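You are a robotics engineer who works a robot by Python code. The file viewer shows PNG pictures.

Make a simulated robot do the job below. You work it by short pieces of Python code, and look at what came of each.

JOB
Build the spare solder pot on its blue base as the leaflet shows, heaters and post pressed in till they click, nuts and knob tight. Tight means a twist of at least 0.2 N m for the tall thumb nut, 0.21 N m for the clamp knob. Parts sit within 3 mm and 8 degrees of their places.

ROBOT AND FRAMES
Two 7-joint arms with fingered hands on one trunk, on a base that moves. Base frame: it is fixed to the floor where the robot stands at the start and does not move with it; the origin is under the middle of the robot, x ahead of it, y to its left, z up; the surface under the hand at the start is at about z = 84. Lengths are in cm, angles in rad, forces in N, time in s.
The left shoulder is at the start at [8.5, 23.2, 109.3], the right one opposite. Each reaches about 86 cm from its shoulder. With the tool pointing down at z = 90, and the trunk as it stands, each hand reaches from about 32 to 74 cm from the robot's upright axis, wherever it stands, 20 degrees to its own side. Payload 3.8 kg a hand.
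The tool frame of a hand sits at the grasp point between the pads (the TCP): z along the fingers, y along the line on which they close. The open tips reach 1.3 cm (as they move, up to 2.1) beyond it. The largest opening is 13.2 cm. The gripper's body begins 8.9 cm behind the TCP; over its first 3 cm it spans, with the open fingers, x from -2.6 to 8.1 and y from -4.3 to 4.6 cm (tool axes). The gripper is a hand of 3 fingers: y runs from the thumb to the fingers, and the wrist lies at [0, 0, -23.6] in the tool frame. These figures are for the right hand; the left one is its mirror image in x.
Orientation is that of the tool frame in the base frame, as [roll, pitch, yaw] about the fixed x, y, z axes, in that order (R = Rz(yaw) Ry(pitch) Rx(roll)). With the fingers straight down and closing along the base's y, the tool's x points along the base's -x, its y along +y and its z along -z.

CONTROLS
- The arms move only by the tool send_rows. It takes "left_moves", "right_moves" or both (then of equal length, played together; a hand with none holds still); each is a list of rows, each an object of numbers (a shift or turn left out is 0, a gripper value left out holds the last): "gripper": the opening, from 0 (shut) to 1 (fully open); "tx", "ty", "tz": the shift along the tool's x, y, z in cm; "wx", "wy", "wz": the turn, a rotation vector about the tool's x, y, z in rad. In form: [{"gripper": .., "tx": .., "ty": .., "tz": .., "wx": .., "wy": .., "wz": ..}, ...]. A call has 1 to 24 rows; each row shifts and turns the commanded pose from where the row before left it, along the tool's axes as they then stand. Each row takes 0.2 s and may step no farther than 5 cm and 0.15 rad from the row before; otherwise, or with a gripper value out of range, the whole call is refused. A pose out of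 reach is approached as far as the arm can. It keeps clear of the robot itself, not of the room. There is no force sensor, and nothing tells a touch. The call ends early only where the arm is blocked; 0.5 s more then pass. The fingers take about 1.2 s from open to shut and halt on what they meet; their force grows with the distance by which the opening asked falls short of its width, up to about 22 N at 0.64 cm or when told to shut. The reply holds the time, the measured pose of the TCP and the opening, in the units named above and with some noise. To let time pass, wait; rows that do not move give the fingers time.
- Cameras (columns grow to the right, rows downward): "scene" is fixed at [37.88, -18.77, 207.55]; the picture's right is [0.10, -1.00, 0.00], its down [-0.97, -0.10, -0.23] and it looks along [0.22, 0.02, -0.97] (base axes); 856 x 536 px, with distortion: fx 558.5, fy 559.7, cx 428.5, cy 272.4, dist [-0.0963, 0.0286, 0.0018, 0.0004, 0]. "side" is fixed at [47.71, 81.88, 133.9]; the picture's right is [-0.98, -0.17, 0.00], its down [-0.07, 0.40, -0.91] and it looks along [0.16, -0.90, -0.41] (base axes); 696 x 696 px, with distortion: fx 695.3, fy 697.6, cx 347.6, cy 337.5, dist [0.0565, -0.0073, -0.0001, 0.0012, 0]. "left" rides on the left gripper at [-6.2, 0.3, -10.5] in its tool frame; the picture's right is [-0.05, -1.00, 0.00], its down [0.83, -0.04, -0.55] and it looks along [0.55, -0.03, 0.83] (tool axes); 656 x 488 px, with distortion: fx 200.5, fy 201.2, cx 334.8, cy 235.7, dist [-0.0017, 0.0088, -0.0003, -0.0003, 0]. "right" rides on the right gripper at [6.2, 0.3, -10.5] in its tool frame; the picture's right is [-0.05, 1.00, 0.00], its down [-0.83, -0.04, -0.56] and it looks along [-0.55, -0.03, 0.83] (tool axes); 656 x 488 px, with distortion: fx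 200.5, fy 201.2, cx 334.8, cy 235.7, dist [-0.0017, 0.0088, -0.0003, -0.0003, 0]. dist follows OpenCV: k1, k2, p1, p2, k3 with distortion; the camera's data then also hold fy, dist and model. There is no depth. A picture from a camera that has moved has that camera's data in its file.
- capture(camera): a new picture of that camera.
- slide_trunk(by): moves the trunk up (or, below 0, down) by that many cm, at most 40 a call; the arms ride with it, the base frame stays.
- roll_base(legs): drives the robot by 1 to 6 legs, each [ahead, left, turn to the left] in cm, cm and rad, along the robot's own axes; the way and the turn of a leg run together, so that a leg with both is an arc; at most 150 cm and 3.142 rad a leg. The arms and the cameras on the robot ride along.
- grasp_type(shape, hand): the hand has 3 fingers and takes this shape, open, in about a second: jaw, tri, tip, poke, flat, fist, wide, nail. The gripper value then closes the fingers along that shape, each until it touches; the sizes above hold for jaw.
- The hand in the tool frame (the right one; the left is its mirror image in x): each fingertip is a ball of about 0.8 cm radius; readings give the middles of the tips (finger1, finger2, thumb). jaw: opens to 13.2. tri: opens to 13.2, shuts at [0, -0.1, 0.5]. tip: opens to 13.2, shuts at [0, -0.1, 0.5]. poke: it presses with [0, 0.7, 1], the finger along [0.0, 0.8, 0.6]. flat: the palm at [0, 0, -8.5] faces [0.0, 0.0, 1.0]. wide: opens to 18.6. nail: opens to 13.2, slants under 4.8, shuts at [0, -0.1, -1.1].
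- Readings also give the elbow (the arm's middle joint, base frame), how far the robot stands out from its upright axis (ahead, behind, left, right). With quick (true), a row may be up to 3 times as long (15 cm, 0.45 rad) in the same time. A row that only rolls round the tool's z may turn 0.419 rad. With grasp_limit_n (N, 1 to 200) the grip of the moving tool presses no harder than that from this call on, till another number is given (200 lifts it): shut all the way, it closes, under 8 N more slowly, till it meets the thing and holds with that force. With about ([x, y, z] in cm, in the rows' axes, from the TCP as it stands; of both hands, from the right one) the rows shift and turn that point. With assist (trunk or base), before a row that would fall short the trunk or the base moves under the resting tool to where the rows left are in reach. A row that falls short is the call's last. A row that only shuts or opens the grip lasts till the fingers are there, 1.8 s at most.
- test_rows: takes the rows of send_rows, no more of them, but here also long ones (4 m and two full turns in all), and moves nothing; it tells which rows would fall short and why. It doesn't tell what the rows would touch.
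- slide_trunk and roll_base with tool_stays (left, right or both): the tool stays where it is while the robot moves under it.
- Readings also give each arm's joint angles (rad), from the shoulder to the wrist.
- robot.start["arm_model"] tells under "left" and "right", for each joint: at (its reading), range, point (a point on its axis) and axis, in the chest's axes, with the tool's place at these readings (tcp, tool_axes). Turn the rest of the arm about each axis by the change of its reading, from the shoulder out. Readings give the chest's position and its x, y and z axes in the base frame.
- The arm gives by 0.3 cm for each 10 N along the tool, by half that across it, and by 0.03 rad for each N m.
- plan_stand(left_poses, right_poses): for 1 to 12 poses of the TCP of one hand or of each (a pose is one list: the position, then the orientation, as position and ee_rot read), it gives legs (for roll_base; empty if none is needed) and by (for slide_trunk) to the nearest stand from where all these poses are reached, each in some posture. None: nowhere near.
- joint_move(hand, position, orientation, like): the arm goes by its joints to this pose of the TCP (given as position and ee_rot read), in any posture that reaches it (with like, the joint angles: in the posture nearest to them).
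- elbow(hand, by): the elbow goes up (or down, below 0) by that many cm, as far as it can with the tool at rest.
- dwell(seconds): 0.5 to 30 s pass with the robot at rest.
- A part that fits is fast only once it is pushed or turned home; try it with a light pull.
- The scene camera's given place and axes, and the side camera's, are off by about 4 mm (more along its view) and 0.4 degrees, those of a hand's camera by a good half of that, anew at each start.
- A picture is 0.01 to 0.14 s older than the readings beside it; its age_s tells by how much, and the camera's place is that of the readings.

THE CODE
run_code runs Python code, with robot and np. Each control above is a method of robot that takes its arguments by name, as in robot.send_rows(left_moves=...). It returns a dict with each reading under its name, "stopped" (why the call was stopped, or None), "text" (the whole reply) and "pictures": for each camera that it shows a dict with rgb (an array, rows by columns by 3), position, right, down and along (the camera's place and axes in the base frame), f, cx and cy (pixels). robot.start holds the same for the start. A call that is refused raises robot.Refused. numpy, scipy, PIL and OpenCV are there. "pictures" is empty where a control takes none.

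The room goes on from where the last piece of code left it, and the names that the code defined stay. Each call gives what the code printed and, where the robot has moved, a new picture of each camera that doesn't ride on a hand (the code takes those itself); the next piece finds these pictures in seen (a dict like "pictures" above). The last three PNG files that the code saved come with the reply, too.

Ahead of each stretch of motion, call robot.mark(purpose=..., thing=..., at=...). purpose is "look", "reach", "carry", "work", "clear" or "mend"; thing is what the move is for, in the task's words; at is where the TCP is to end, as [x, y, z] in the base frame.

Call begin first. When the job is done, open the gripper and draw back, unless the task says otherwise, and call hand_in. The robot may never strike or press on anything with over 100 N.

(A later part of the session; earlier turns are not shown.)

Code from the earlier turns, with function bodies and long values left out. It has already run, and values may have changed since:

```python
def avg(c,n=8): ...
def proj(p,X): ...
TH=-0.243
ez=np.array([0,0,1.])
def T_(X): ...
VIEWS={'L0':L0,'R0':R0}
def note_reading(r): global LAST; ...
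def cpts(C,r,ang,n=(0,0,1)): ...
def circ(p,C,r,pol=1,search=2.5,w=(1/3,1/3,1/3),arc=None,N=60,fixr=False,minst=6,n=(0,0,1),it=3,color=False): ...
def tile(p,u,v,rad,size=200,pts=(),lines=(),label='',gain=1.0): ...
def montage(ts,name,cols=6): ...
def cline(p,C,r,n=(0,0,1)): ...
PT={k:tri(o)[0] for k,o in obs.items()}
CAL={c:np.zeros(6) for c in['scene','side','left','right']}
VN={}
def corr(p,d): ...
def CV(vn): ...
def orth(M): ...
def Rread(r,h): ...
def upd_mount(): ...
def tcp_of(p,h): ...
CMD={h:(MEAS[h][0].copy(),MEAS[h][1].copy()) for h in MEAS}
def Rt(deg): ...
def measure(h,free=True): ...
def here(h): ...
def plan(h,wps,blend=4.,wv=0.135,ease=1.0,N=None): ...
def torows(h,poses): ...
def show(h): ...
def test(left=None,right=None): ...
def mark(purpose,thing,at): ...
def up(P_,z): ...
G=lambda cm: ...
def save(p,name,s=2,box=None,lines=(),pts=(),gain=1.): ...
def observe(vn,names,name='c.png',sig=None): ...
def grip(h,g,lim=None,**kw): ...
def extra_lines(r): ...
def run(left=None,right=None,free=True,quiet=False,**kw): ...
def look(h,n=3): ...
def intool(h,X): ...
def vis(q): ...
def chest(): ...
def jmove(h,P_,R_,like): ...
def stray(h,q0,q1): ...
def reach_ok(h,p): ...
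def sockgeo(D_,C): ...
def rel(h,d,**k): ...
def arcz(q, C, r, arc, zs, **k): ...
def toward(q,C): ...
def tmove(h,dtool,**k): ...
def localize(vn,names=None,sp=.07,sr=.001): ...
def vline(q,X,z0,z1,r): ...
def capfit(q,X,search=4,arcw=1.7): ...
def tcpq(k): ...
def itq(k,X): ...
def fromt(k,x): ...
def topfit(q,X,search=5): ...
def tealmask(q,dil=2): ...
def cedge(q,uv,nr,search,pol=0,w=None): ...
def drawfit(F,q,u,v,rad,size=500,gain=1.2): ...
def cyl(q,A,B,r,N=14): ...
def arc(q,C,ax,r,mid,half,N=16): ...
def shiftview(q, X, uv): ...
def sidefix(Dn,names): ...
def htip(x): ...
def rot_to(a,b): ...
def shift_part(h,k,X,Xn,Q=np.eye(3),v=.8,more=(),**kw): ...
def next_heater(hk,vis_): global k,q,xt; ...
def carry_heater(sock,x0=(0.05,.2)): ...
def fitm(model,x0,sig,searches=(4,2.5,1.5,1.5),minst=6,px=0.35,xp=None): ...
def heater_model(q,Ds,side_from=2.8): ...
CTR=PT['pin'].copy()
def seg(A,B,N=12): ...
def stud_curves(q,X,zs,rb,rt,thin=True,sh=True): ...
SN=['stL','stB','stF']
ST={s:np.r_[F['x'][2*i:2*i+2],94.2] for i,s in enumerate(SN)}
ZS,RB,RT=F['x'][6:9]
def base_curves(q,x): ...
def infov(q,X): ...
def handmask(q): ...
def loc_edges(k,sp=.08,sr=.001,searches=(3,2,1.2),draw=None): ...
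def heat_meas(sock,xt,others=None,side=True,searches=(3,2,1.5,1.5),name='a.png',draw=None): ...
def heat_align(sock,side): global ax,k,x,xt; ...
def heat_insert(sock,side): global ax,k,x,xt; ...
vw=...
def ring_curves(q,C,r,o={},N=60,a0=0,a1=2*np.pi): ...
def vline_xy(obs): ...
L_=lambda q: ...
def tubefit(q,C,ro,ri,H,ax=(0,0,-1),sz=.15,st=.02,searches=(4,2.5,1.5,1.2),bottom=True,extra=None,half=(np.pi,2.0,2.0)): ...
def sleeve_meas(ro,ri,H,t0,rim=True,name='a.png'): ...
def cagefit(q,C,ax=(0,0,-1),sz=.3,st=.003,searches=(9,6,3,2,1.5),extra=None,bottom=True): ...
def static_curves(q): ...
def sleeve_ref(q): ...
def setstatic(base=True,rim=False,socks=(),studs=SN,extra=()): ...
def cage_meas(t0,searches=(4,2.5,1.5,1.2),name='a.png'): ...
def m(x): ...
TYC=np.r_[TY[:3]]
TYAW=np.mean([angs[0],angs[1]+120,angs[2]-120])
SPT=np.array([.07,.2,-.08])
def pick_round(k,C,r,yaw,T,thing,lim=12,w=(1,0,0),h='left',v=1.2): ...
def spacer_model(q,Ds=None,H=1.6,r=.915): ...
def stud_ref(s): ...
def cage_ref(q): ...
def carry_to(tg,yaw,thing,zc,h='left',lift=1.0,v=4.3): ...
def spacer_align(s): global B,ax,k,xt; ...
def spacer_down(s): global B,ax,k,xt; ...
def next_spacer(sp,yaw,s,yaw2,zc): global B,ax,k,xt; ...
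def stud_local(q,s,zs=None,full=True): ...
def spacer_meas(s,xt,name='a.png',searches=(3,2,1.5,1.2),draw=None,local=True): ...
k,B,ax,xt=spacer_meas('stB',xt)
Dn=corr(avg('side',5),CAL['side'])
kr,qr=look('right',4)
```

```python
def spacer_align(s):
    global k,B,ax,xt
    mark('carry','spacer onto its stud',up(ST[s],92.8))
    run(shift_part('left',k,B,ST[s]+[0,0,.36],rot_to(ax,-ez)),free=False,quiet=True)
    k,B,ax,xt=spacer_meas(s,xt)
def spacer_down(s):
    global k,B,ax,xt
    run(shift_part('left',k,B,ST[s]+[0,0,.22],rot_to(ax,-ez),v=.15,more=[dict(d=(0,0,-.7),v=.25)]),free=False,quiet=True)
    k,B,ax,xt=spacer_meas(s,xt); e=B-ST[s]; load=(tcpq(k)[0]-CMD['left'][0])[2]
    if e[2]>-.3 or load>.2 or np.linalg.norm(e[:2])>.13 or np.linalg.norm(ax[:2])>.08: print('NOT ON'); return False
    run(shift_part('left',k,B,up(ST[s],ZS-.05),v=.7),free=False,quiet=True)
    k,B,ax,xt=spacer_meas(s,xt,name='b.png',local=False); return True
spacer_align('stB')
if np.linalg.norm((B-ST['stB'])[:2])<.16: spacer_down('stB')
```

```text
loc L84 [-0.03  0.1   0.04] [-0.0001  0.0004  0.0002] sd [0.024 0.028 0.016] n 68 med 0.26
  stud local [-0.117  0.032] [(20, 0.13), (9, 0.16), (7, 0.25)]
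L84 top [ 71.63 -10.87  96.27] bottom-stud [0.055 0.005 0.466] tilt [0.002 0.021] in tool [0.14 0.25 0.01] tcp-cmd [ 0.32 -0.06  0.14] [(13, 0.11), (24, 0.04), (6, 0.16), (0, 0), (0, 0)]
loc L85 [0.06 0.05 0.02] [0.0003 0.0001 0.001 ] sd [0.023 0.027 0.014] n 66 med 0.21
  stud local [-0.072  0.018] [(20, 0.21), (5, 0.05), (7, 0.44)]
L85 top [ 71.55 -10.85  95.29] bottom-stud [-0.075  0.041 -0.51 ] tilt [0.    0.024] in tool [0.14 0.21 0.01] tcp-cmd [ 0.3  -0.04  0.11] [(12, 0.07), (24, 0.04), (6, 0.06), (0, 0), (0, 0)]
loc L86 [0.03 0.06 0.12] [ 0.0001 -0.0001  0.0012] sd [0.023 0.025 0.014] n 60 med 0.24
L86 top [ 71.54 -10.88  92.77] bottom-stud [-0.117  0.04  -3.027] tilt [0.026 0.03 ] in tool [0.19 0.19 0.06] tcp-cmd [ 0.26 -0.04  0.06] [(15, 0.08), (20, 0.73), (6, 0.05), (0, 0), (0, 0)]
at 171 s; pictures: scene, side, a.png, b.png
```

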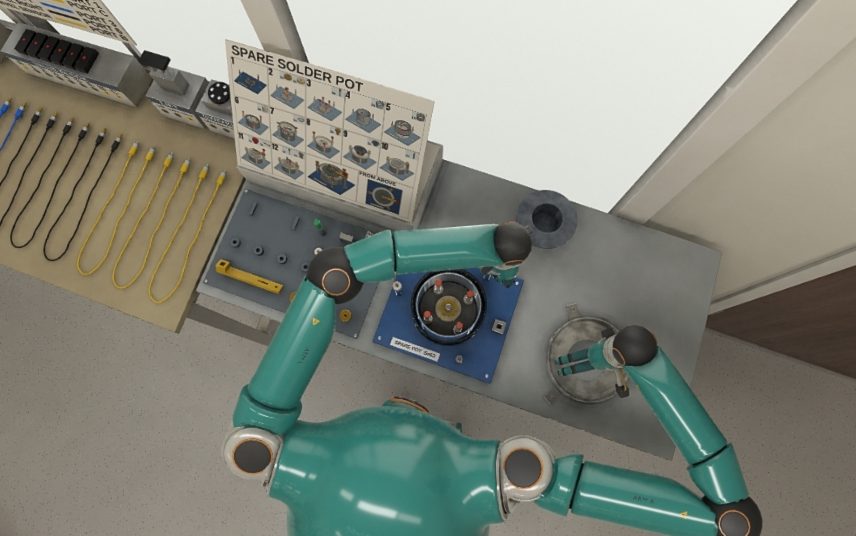

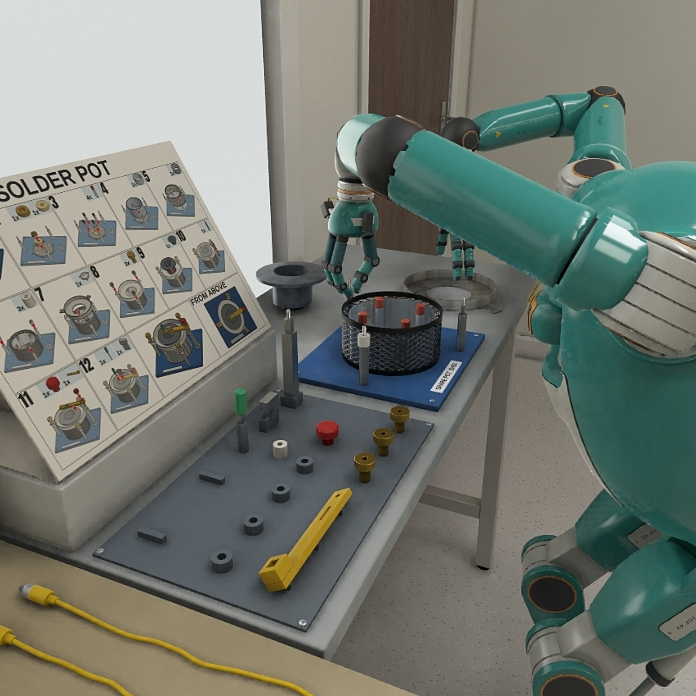

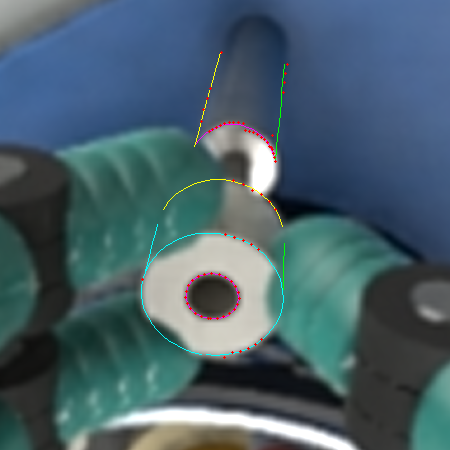

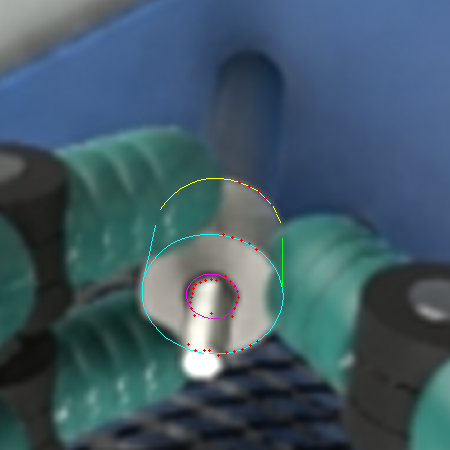

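```python
_ns=setstatic
def next_spacer(sp,yaw,s,yaw2,zc,zc2):
    global k,B,ax,xt
    mark('clear','spacer',here('left')[0]+[0,0,6]); grip('left',G(3.0))
    tg=up(PT[sp],88.6)-Rt(yaw)@np.r_[SPT[:2],0]; mark('reach','next spacer',tg)
    P_=here('left')[0]
    if not run(plan('left',[dict(p=up(P_,zc),v=2.8,b=2.5),dict(p=up(tg,zc),R=Rt(yaw),v=4.3,b=2.5),dict(p=tg,v=2.6)])): return
    k,q=look('left'); fs=circ(q,PT[sp],.915,w=(1,0,0),search=5); print(k,np.round(T_(fs['C']),2),round(fs['r'],3),fs['rms'])
    if np.linalg.norm(fs['C']-PT[sp])>.45 or fs['rms']>.3: save(q,'a.png'); return
    t=pick_round(k,fs['C'],.915,yaw,SPT,'white spacer, step 6')
    if t is None: return
    xt=(np.array([0.1,.2,t[2]]),np.array([0,-.055,1.]))
    carry_to(up(ST[s],96.6)-Rt(yaw2)@np.r_[xt[0][:2],0],yaw2,'spacer onto its stud',zc2); print(LAST['left_fingertips'])
    setstatic(True,False,[],[s],[cage_ref])
    k,B,ax,xt=spacer_meas(s,xt,draw='b.png')
SPT=np.array([.07,.2,-.15])
next_spacer('sp2',10,'stF',30,101,98)
```

```text
left gap 3.05 tips [[-1.17, 2.25, 0.53], [1.15, 2.22, 0.48], [-0.04, -2.27, 0.37]]
left T [64.45 26.98 88.68] yaw 9.9 lean [ 0.0064 -0.0029] meas-cmd [0.27 0.04 0.09] gap 3.1 q [2.29, 1.35, -1.78, 1.92, -1.29, 1.32, -0.67]
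L87 [64.31 27.03 85.9 ] 0.911 0.04980078882754929
left T [64.29 26.8  85.83] yaw 9.9 lean [-0.0009 -0.0064] meas-cmd [0.14 0.   0.17] gap 3.1 q [2.23, 1.32, -1.79, 1.92, -1.33, 1.26, -0.65]
L88 [ 0.15  0.27 -0.06] 0.928
left gap 1.0 tips [[-1.23, 0.75, 0.42], [1.18, 1.17, 0.36], [-0.04, -1.08, 0.23]]
left T [ 51.85 -11.19  96.58] yaw 29.7 lean [0.0023 0.0038] meas-cmd [ 0.22 -0.11  0.06] gap 0.57 q [2.69, 0.46, -1.54, 1.89, -0.98, 1.24, 0.57]
[[-1.16, 0.75, 0.51], [1.2, 1.14, 0.47], [-0.01, -0.99, 0.27]]
loc L89 [-0.01 -0.01  0.06] [-0.0004 -0.0001  0.0008] sd [0.021 0.019 0.02 ] n 60 med 0.09
  stud local [-0.031 -0.003] [(19, 0.33), (9, 0.17), (10, 0.22)]
L89 top [ 51.45 -10.84  96.73] bottom-stud [-0.125  0.008  0.934] tilt [ 0.063 -0.046] in tool [ 0.14  0.49 -0.2 ] tcp-cmd [ 0.19 -0.11  0.01] [(10, 0.08), (24, 0.07), (2, 0.04), (0, 0), (0, 0)]
at 183 s; pictures: scene, side, b.png, a.png
```

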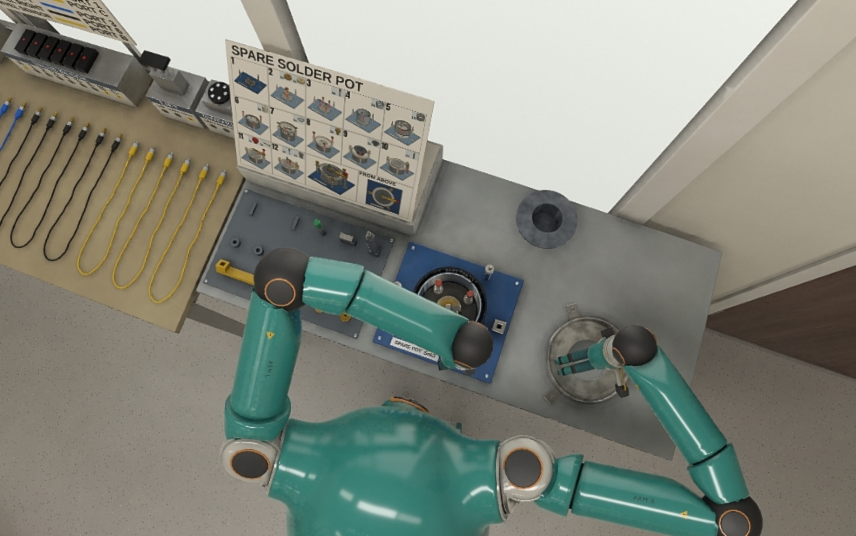

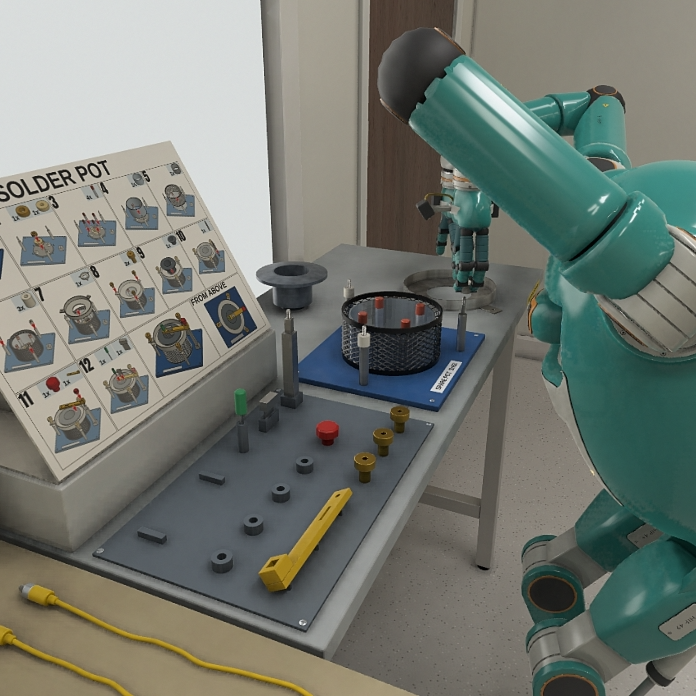

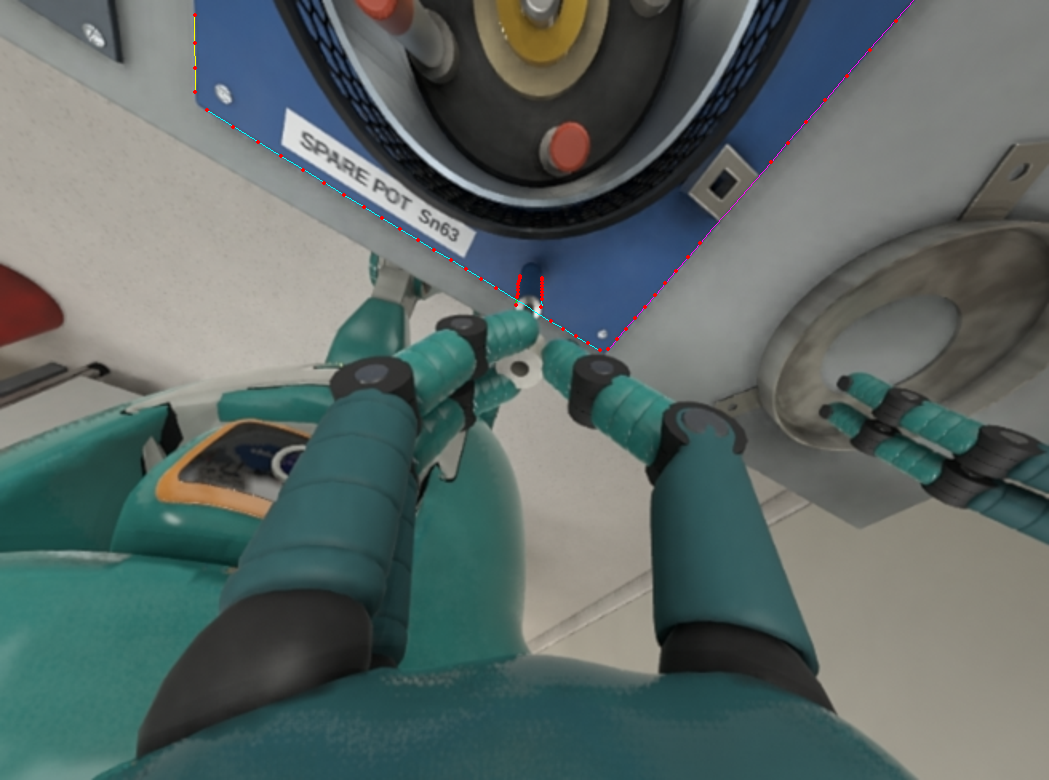

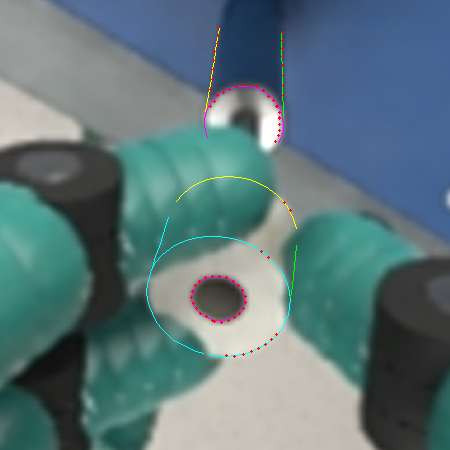

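```python
Dn=corr(avg('side',10),CAL['side']); kr,qr=look('right',8); q=corr(avg('left',12),CAL['left']+VN[k])
Tp=B-1.6*ax
montage([tile(q,*proj(q,Tp-[0,0,.6]),26,520,gain=1.15),tile(Dn,*proj(Dn,Tp-[0,0,1]),18,520,gain=1.4),tile(qr,*proj(qr,Tp-[0,0,1]),28,520,gain=1.4)],'a.png')
```

```text
at 183 s; pictures: a.png
```

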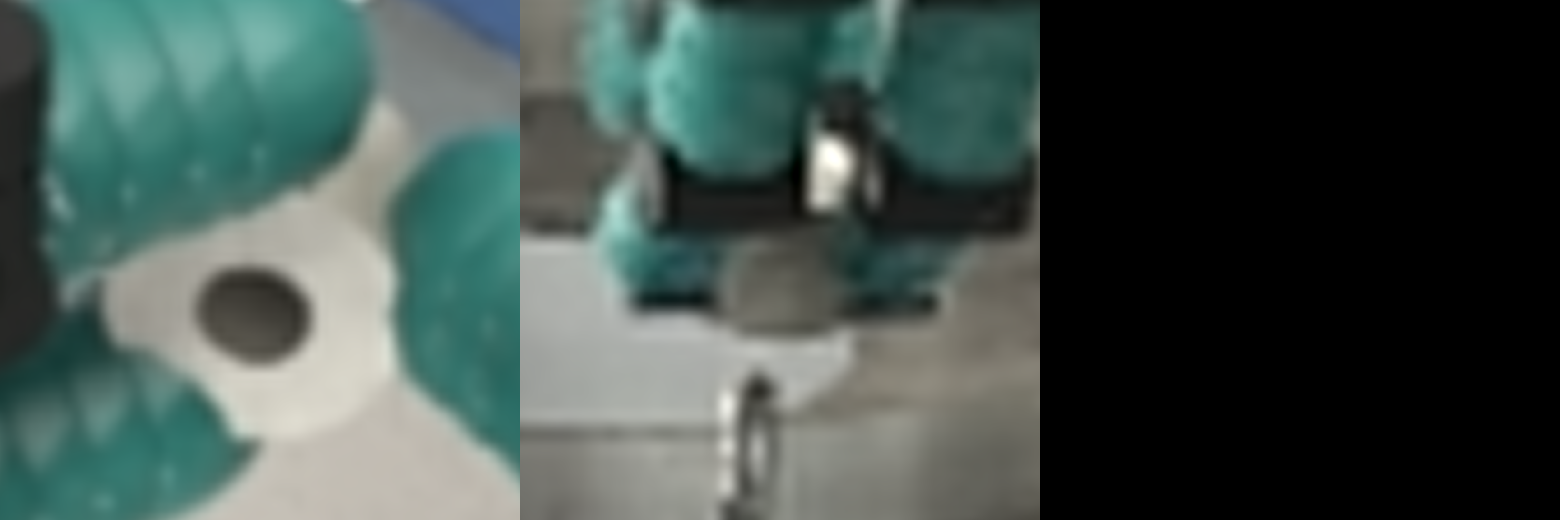

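```python
def spacer_fit(k,q,xt,st=.15,searches=(2,1.5,1.2,1.0)):
    q['_tm']=tealmask(q,1); ax=tcpq(k)[1]@xt[1]
    def m(x):
        Tp=x[:3]; ax=np.r_[x[3:5],-1]; ax/=np.linalg.norm(ax); r=.915;H=1.6
        return [(q,arc(q,Tp,ax,r,0,3.1,70),dict(w=(1,0,0),minst=4)),(q,arc(q,Tp,ax,x[5],0,3.1,40),dict(w=(1,0,0),minst=8,search=2,wt=2)),(q,arc(q,Tp+H*ax,ax,r,0,1.4,30),dict(search=3,minst=5))]
    F=fitm(m,np.r_[fromt(k,xt[0]),ax[:2]/-ax[2],.34],[.3,.3,.08,st,st,.02],searches=searches,px=.25)
    x=F['x']; ax=np.r_[x[3:5],-1]; ax/=np.linalg.norm(ax); return F,x[:3],ax
ts=[]
for ty in(-.1,-.2,-.3):
    F,Tp,a_=spacer_fit(k,q,(xt[0],np.array([0,ty,1.]))); print(np.round(tcpq(k)[1].T@a_,3),np.round(itq(k,Tp),2),np.round(F['sd'],3),F['x'][5],F['rms'],T_(Tp+1.6*a_-ST['stF']))
    ts.append(drawfit(F,q,*proj(q,Tp-[0,0,.6]),26,400))
ts.append(tile(Dn,*proj(Dn,Tp-[0,0,1]),18,400,gain=1.4,lines=[cline(Dn,Tp+1.6*a_,.915,a_),cline(Dn,Tp,.915,a_)]+[proj(Dn,l) for l in cyl(Dn,up(ST['stF'],91.3),ST['stF'],.29)]))
montage(ts,'a.png')
```

```text
[-0.027 -0.083  0.996] [ 0.17  0.49 -0.16] [0.031 0.008 0.051 0.01  0.016 0.003] 0.34379640441155546 [(23, 0.09), (40, 0.07), (4, 0.04)] [-0.17396216 -0.02380216  0.89401725]
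[-0.026 -0.085  0.996] [ 0.17  0.49 -0.16] [0.031 0.008 0.051 0.01  0.016 0.003] 0.3438264201277519 [(23, 0.1), (40, 0.07), (4, 0.03)] [-0.17482121 -0.02650233  0.89224757]
[-0.025 -0.085  0.996] [ 0.17  0.49 -0.16] [0.031 0.008 0.051 0.01  0.016 0.003] 0.3438543107814328 [(23, 0.09), (40, 0.07), (4, 0.03)] [-0.17607736 -0.02839454  0.89034493]
at 183 s; pictures: a.png
```

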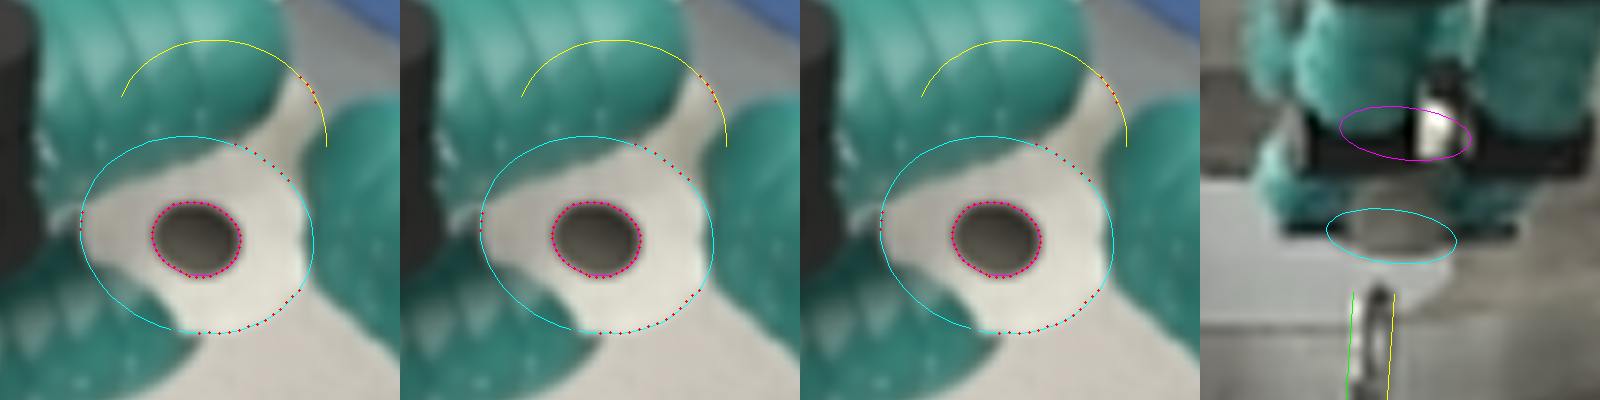

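```python
def spacer_meas(s,xt,name='a.png',draw=None,local=True):
    k,q=look('left',6); q=loc_edges(k,draw=draw)
    F,Tp,ax=spacer_fit(k,q,xt,st=.03,searches=(2.5,1.5,1.2,1)); t=itq(k,Tp)
    dz=t[2]-xt[0][2]; d=(Tp-q['position']); Tp=Tp-d*(dz/(t[2]+10.5))*.7; B=Tp+1.6*ax
    if local:
        X,F2=stud_local(q,s,full=B[2]>94.5); F['cur']+=F2['cur']; F['dat']+=F2['dat']; B=B-(X-ST[s])*[1,1,0]
    print(k,'top',np.round(T_(Tp),2),'bottom-stud',np.round(T_(B-ST[s]),3),'tilt',np.round(T_(ax)[:2],3),'in tool',np.round(itq(k,Tp),2),'tcp-cmd',np.round(T_(tcpq(k)[0]-CMD['left'][0]),2),F['rms'])
    drawfit(F,q,*proj(q,Tp-[0,0,2]),48,400).save(name)
    return k,B,ax,(itq(k,Tp),tcpq(k)[1].T@ax)
xt=(np.array([.12,.49,-.24]),np.array([-.02,-.088,1.]))
k,B,ax,xt=spacer_meas('stF',xt)
spacer_align('stF')
if np.linalg.norm((B-ST['stF'])[:2])<.16: spacer_down('stF')
```

```text
loc L91 [-0.01 -0.01  0.06] [-0.0004 -0.0001  0.0009] sd [0.021 0.019 0.02 ] n 60 med 0.07
  stud local [-0.026 -0.007] [(20, 0.32), (10, 0.21), (10, 0.17)]
L91 top [ 51.46 -10.83  96.74] bottom-stud [-0.116  0.001  0.95 ] tilt [ 0.067 -0.055] in tool [ 0.13  0.49 -0.22] tcp-cmd [ 0.19 -0.11  0.01] [(23, 0.09), (40, 0.06), (5, 0.03)]
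loc L92 [ 0.01 -0.08  0.08] [-0.      0.0001  0.0019] sd [0.019 0.018 0.02 ] n 59 med 0.06
  stud local [-0.023 -0.007] [(19, 0.42), (10, 0.11), (9, 0.07)]
L92 top [ 51.69 -10.95  96.16] bottom-stud [-0.016 -0.035  0.364] tilt [-0.011 -0.006] in tool [ 0.14  0.49 -0.2 ] tcp-cmd [ 0.21 -0.13  0.03] [(23, 0.09), (40, 0.06), (4, 0.04)]
loc L93 [-0.02  0.06 -0.03] [-0.0001 -0.0004 -0.0005] sd [0.019 0.018 0.02 ] n 53 med 0.07
  stud local [-0.031  0.   ] [(15, 0.21), (7, 0.09), (9, 0.08)]
L93 top [ 51.7  -10.81  95.32] bottom-stud [ 0.021  0.097 -0.478] tilt [ 0.001 -0.003] in tool [ 0.15  0.49 -0.19] tcp-cmd [ 0.23 -0.02  0.05] [(22, 0.11), (40, 0.05), (5, 0.12)]
loc L94 [ 0.02 -0.11  0.12] [ 0.     -0.0001 -0.0003] sd [0.018 0.016 0.019] n 45 med 0.06
L94 top [ 51.64 -10.96  92.9 ] bottom-stud [-0.058 -0.043 -2.901] tilt [ 0.009 -0.001] in tool [ 0.23  0.49 -0.2 ] tcp-cmd [ 0.25 -0.03  0.07] [(14, 0.69), (32, 0.28), (2, 0.99)]
at 186 s; pictures: scene, side, a.png, b.png
```

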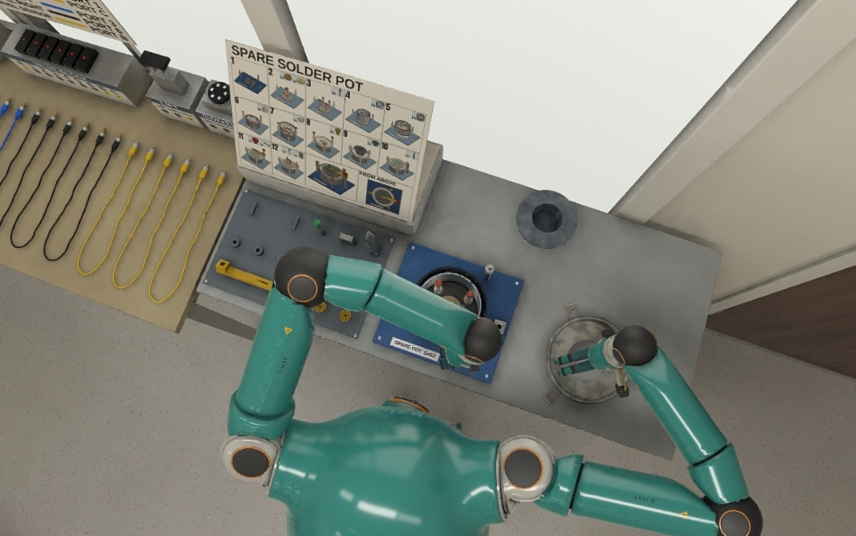

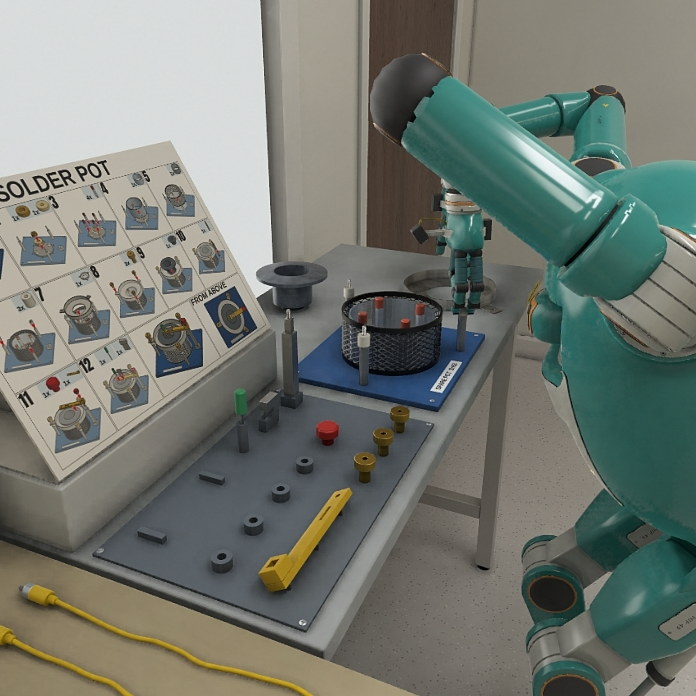

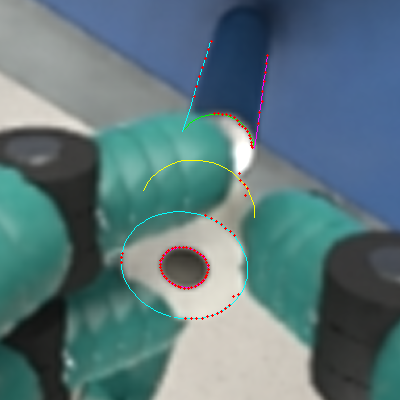

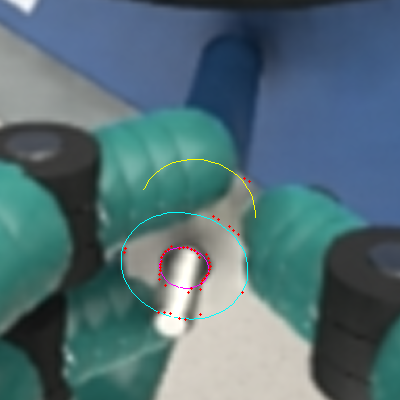

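```python
mark('clear','spacer',here('left')[0]+[0,0,6]); grip('left',G(3.0))
tg=up(PT['n3'],96); mark('reach','first thumb nut',tg); P_=here('left')[0]
run(plan('left',[dict(p=up(P_,98.2),v=2.6,b=2),dict(p=up(tg,98.2),R=Rt(135),v=4.3,b=2,g=G(4.2)),dict(p=tg,v=2)]))
k,q=look('right',6)
def lugpos(C,ax,yaw,i,R=11.5,h=1.8):
    Q=rot_to(-ez,ax); a=TH+np.radians(yaw-120*i); return C+Q@np.array([R*np.cos(a),R*np.sin(a),-h])
def tray_curves(q,C,ax,yaw,lugs=(0,1,2),R=11.5,rl=.4,h=1.8,rim=True):
    c=[(q,arc(q,C,ax,9.28,np.pi,np.pi,100),dict(search=3)),(q,arc(q,C+1.78*ax,ax,4.49,0,np.pi,60),dict(search=3))] if rim else []
    for i in lugs: c.append((q,arc(q,lugpos(C,ax,yaw,i,R,h),ax,rl,0,np.pi,20),dict(search=2.5,wt=2,minst=5)))
    return c
F=fitm(lambda x:tray_curves(q,x[:3],-ez,x[3],(1,2),x[4],x[5]),np.r_[TYC,TYAW,11.5,.4],[.3,.3,.15,1,.1,.05],searches=(3,2,1.5,1.2))
x=F['x']; print(k,np.round(T_(x[:3]),2),x[3:],np.round(F['sd'],3),F['rms'],itq(k,x[:3])); TYn=x.copy()
drawfit(F,q,330,190,190,900).save('a.png')
```

```text
left gap 3.14 tips [[-1.19, 2.45, 0.52], [1.21, 2.32, 0.44], [0.05, -2.42, 0.35]]
left T [52.6  15.67 95.95] yaw 135.0 lean [-0.0068 -0.0077] meas-cmd [ 0.16 -0.02  0.01] gap 4.2 q [2.59, 1.33, -1.72, 2.34, -1.08, 1.34, 1.97]
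R95 [ 61.61 -37.77  85.9 ] [32.9995552  11.55006382  0.40990831] [0.003 0.003 0.008 0.018 0.005 0.002] [(86, 0.67), (59, 0.25), (15, 0.07), (20, 0.08)] [-0.16767836 -0.00973533  4.97759808]
at 191 s; pictures: scene, side, a.png
```

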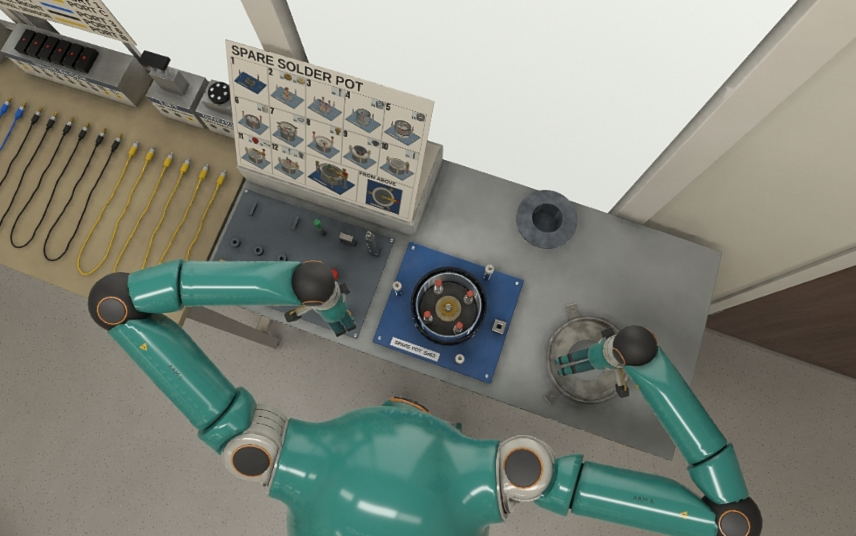

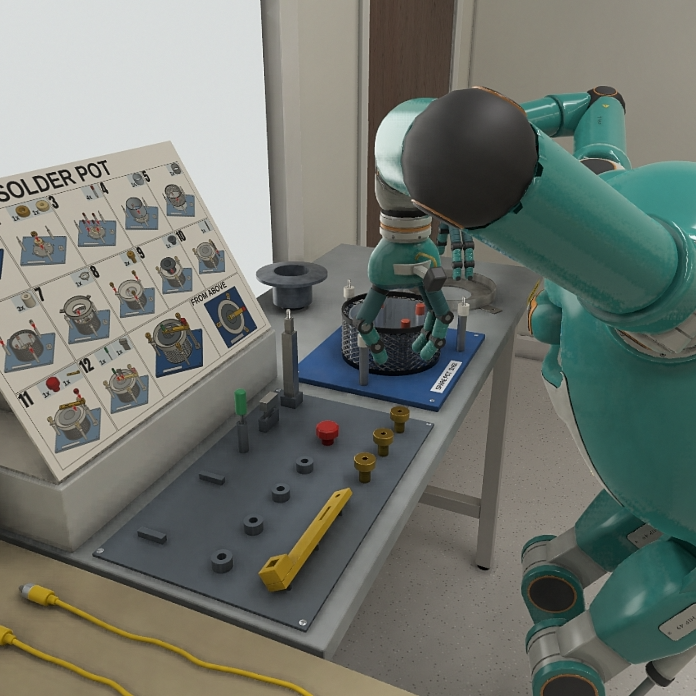

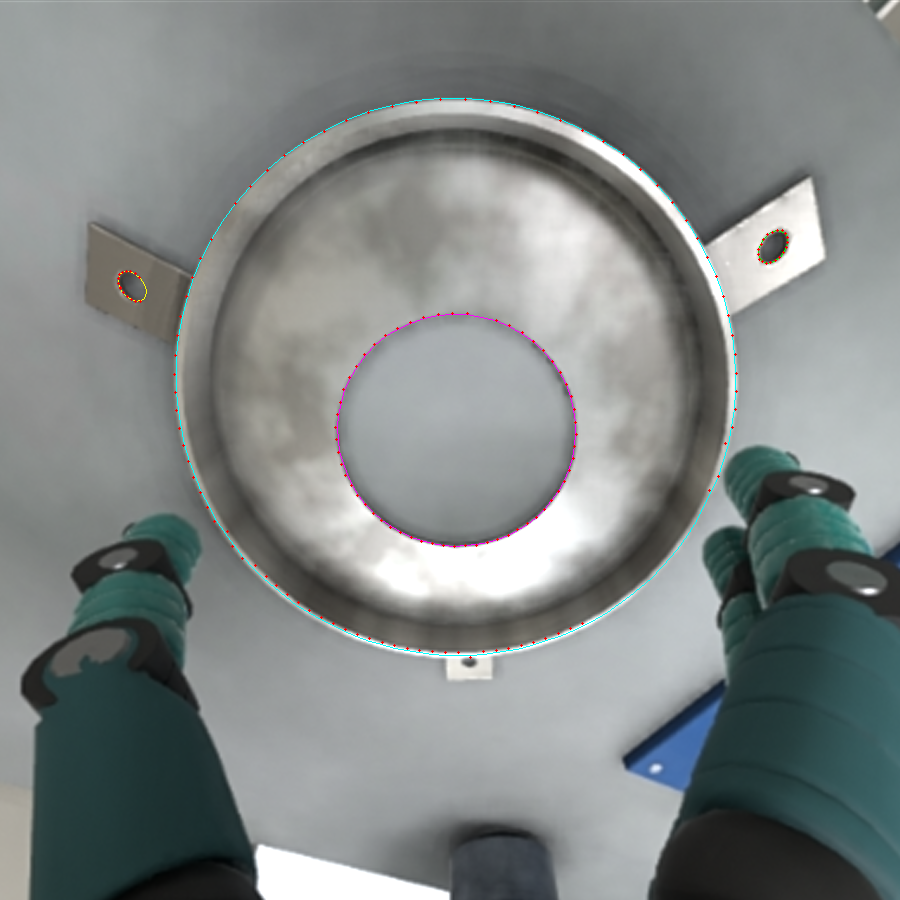

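```python
TG_=dict(R=11.5,rl=.41,h=1.8,ro=9.28,rh=4.49)
def tray_curves(q,C,ax,yaw,lugs=(0,1,2),rim=True,g=None,hole=True):
    g=g or TG_
    c=[(q,arc(q,C,ax,g['ro'],np.pi,np.pi,100),dict(search=3))] if rim else []
    if rim and hole: c.append((q,arc(q,C+g['h']*ax,ax,g['rh'],0,np.pi,60),dict(search=3)))
    for i in lugs: c.append((q,arc(q,lugpos(C,ax,yaw,i,g['R'],g['h']),ax,g['rl'],0,np.pi,20),dict(search=2.5,wt=2,minst=5)))
    return c
F=fitm(lambda x:tray_curves(q,x[:3],-ez,x[3],(1,2),g=dict(R=11.5,rl=.41,h=x[4],ro=x[5],rh=x[6])),np.r_[TYn[:4],1.8,9.28,4.49],[.3,.3,.15,1,.1,.1,.05],searches=(3,2,1.5,1.2))
x=F['x']; print(np.round(T_(x[:3]),2),x[3:],np.round(F['sd'],3),F['rms'],itq(k,x[:3])); TG_.update(h=x[4],ro=x[5],rh=x[6]); TYn=x.copy()
Fi=fitm(lambda y:[(q,arc(q,x[:3],-ez,y[0],np.pi,2.2,60),dict(search=2))],[9.05],[.2],searches=(2,1.2)); print('inner rim',Fi['x'],Fi['rms'])
```

```text
[ 61.59 -37.78  85.75] [32.99888078  1.58407845  9.27014351  4.49795947] [0.003 0.003 0.015 0.018 0.015 0.007 0.005] [(94, 0.25), (59, 0.14), (15, 0.09), (20, 0.1)] [-0.13810645 -0.00730451  5.1210996 ]
inner rim [9.24581716] [(54, 0.29)]
at 191 s; pictures: none, as the robot has not moved
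```

```python
def tray_curves(q,C,ax,yaw,lugs=(0,1,2),rim=True,g=None,hole=True):
    g=g or TG_
    c=[(q,arc(q,C,ax,g['ro'],0,1.3,50),dict(search=3)),(q,arc(q,C,ax,g['ri'],np.pi,1.5,50),dict(search=2.5))] if rim else []
    if rim and hole: c.append((q,arc(q,C+g['h']*ax,ax,g['rh'],0,np.pi,60),dict(search=3)))
    for i in lugs: c.append((q,arc(q,lugpos(C,ax,yaw,i,g['R'],g['h']),ax,g['rl'],0,np.pi,20),dict(search=2.5,wt=2,minst=5)))
    return c
def m(x):
    g=dict(R=11.5,rl=.41,h=x[4],ro=x[5],rh=x[6],ri=x[7]); c=tray_curves(q,x[:3],-ez,x[3],(1,2),g=g)
    C2=x[:3]+x[8:11]
    for v in('Rn','R1','L1'): c+=[(vw[v],arc(vw[v],C2,ez,x[5],np.pi,1.4,40),dict(search=1.2)),(vw[v],cpts(C2-[0,0,x[4]],x[6],np.linspace(0,6.28,40)),dict(search=2))]
    c+=[(vw['D'],arc(vw['D'],C2,ez,x[5],np.pi,1.4,40),dict(search=1.2))]
    return c
F=fitm(m,np.r_[TYn[:2],86.0,TYn[3],1.8,9.28,4.49,9.05,TYC[:2]-TYn[:2],0.05],[.3,.3,.15,1,.1,.1,.05,.1,.1,.1,.08],searches=(2,1.5,1.2))
x=F['x']; print(np.round(T_(x[:3]),2),np.round(x[3:],3),F['rms'],itq(k,x[:3])); TG_.update(h=x[4],ro=x[5],rh=x[6],ri=x[7]); TYn=x.copy()
```

```text
[ 61.59 -37.78  86.03] [32.992  1.856  9.226  4.494  9.016 -0.092 -0.04   0.088] [(50, 0.14), (50, 0.12), (59, 0.11), (15, 0.11), (20, 0.13), (30, 0.18), (40, 0.14), (30, 0.33), (35, 0.23), (33, 0.77), (35, 0.23), (40, 0.24)] [-0.14097145 -0.01332905  4.84658054]
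at 191 s; pictures: none, as the robot has not moved
```

```python
C=TYn[:3]; tgt=C-Rt(TYn[3])@np.array([0,-.04,-.62]); mark('reach','drip tray, step 7',tgt)
run(right=plan('right',[dict(d=tgt-tcpq(k)[0],R=Rt(TYn[3]),v=1.3)],ease=.5),free=False)
def trayfit(q,C,ax,yaw,lugs=(1,2),sz=.12,st=.01,searches=(4,2.5,1.5,1.2),extra=None,hole=True):
    def m(x):
        a=np.r_[x[3:5],-1]; a/=np.linalg.norm(a); return tray_curves(q,x[:3],a,x[5],lugs,hole=hole)+(extra(x[:3],a,x[5]) if extra else [])
    F=fitm(m,np.r_[C,ax[:2]/-ax[2],yaw],[.3,.3,sz,st,st,1],searches=searches); x=F['x']; a=np.r_[x[3:5],-1]
    return F,x[:3],a/np.linalg.norm(a),x[5]
k,q=look('right'); F,C1,a1,yw=trayfit(q,fromt(k,[0,-.04,-.62]),-ez,TYn[3],st=.003); print(k,T_(C1),itq(k,C1),yw,F['rms'])
ims=[drawfit(F,q,330,190,260,650)]
if np.linalg.norm(itq(k,C1)[:2])<.35:
    r=note_reading(robot.send_rows(right_moves=[{'gripper':16.0/18.6,'tz':.12},{},{},{}],grasp_limit_n=22)); CMD['right']=(CMD['right'][0]+CMD['right'][1]@[0,0,.12],CMD['right'][1]); measure('right',False); show('right'); print(r['right_fingertips'],extra_lines(r))
    t_=itq(k,C1); k,q=look('right'); F,C1,a1,yw=trayfit(q,fromt(k,t_-[0,0,.1]),-ez,yw); print(k,T_(C1),itq(k,C1),T_(a1),yw,F['rms'])
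    ims.append(drawfit(F,q,330,190,260,650))
montage(ims,'a.png')
```

```text
right T [ 61.68 -37.88  85.41] yaw 33.0 lean [-0.0023  0.0048] meas-cmd [0.12 0.04 0.08] gap 13.6 q [1.83, 2.18, -1.54, 2.43, -1.42, 1.26, 1.87]
R96 [ 61.59737712 -37.8383447   86.07575977] [ 0.05087644  0.08055628 -0.66248396] 32.90324073784081 [(40, 0.45), (37, 0.08), (59, 0.13), (18, 0.21), (20, 0.1)]
right T [ 61.68 -37.67  85.3 ] yaw 33.1 lean [0.0004 0.0047] meas-cmd [0.12 0.25 0.08] gap 15.86 q [1.83, 2.18, -1.54, 2.43, -1.43, 1.26, 1.88]
[[1.22, 8.12, 0.01], [-1.15, 8.01, -0.02], [-0.01, -8.0, -0.1]] []
R97 [ 61.63899572 -37.67587962  86.09687502] [ 0.03335056  0.01826193 -0.79992178] [ 0.00184735  0.00420594 -0.99998945] 32.93730884970768 [(39, 0.46), (39, 0.09), (60, 0.15), (15, 0.11), (20, 0.13)]
at 194 s; pictures: scene, side, a.png
```

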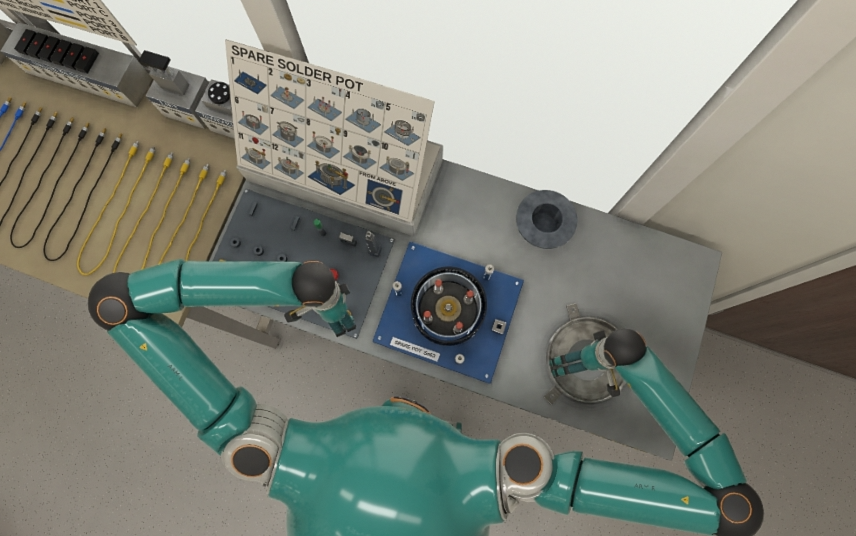

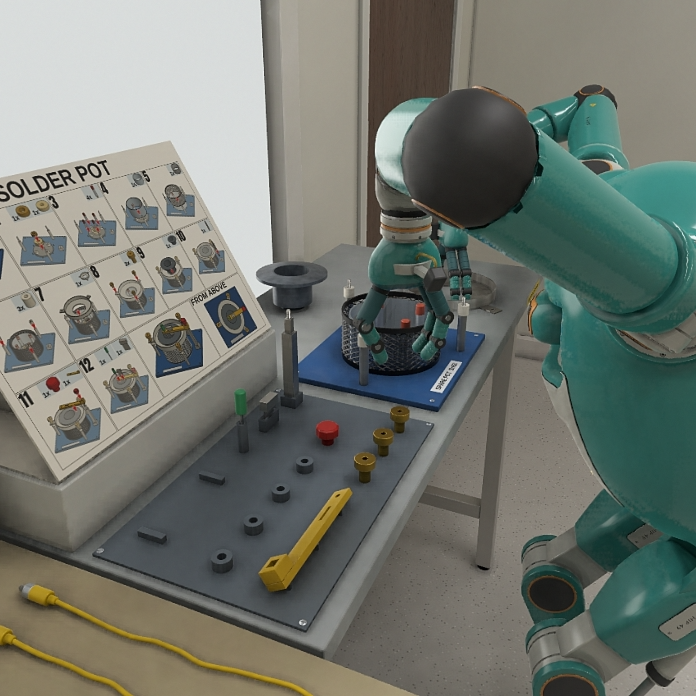

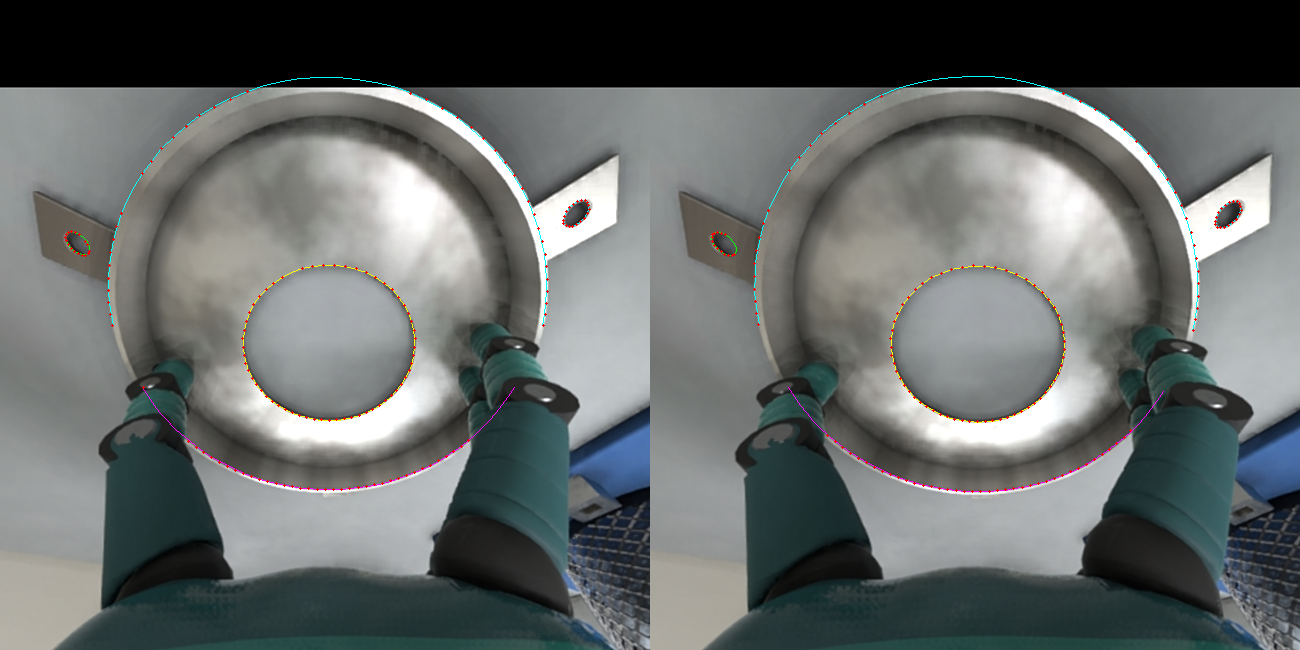

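```python
tyt=(itq(k,C1),tcpq(k)[1].T@a1,yw-TYn[3])
mark('carry','drip tray onto the three studs',up(CTR,94.2))
run(right=rel('right',(0,0,1.5),v=.5),free=False); print(LAST['right_fingertips'])
k,q=look('right'); F,C1,a1,yw=trayfit(q,fromt(k,tyt[0]),-ez,yw,sz=.4,st=.03,searches=(8,4,2.5,1.5,1.2)); print(k,T_(C1),itq(k,C1),T_(a1),yw,F['rms'])
drawfit(F,q,330,190,260,650).save('a.png')
```

```text
right T [ 61.62 -37.84  86.66] yaw 33.0 lean [-0.0011  0.005 ] meas-cmd [ 0.06  0.08 -0.05] gap 15.41 q [1.84, 2.2, -1.5, 2.42, -1.39, 1.3, 1.86]
[[1.22, 8.65, -0.28], [-1.2, 8.55, -0.26], [0.08, -7.42, 0.11]]
R98 [ 61.5908385  -37.77336384  87.334692  ] [-2.38252817e-04  6.55393897e-02 -6.85477052e-01] [ 0.01011188 -0.00351387 -0.9999427 ] 33.16460081737812 [(34, 0.39), (36, 0.11), (55, 0.47), (18, 0.31), (20, 0.31)]
at 197 s; pictures: scene, side, a.png
```

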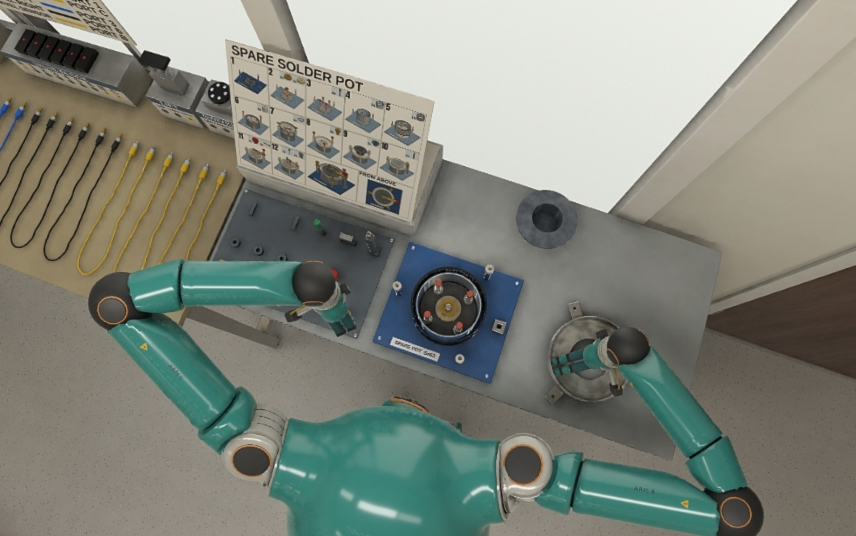

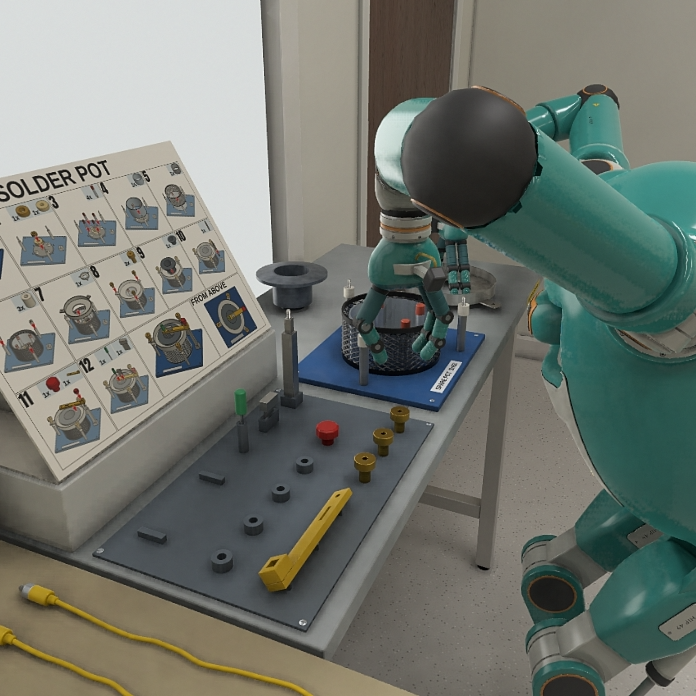

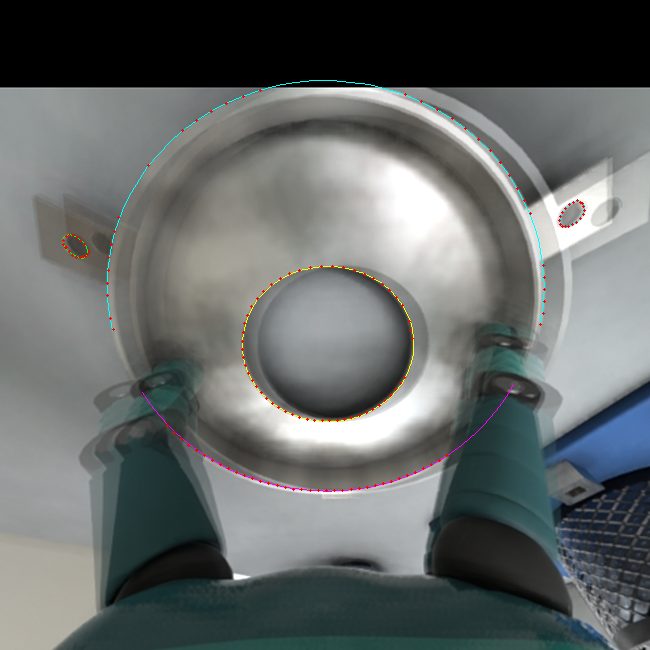

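```python
ims=[]
for i in range(6):
    r=robot.capture(camera='right'); p=r['pictures']['right']; VIEWS['Rtmp']=p; q=CV('Rtmp'); best=None
    for dy in(-.6,0,.6):
        F,C1,a1,y_=trayfit(q,fromt('Rtmp',tyt[0]+[0,dy,0]),-ez,33,sz=.3,st=.03,searches=(5,2.5,1.5,1.2)); sc_=np.mean([e if n>5 else 2 for n,e in F['rms']])
        if best is None or sc_<best[0]: best=(sc_,C1,a1,y_,F)
    print(r.get('taken'),round(best[0],2),np.round(itq('Rtmp',best[1]),2),np.round(T_(best[2]),3),round(best[3],2))
    if i in(0,5): ims.append(drawfit(best[4],q,330,190,260,600))
montage(ims,'a.png')
```

```text
0.2 [ 0.01 -0.05 -0.64] [ 0.015  0.004 -1.   ] 33.15
 0.21 [ 0.01 -0.05 -0.64] [ 0.015  0.003 -1.   ] 33.15
 0.2 [ 0.01 -0.05 -0.64] [ 0.015  0.003 -1.   ] 33.15
 0.21 [ 0.01 -0.05 -0.64] [ 0.015  0.003 -1.   ] 33.15
 0.21 [ 0.01 -0.05 -0.64] [ 0.015  0.003 -1.   ] 33.15
 0.2 [ 0.01 -0.05 -0.64] [ 0.015  0.003 -1.   ] 33.15
at 197 s; pictures: a.png
```

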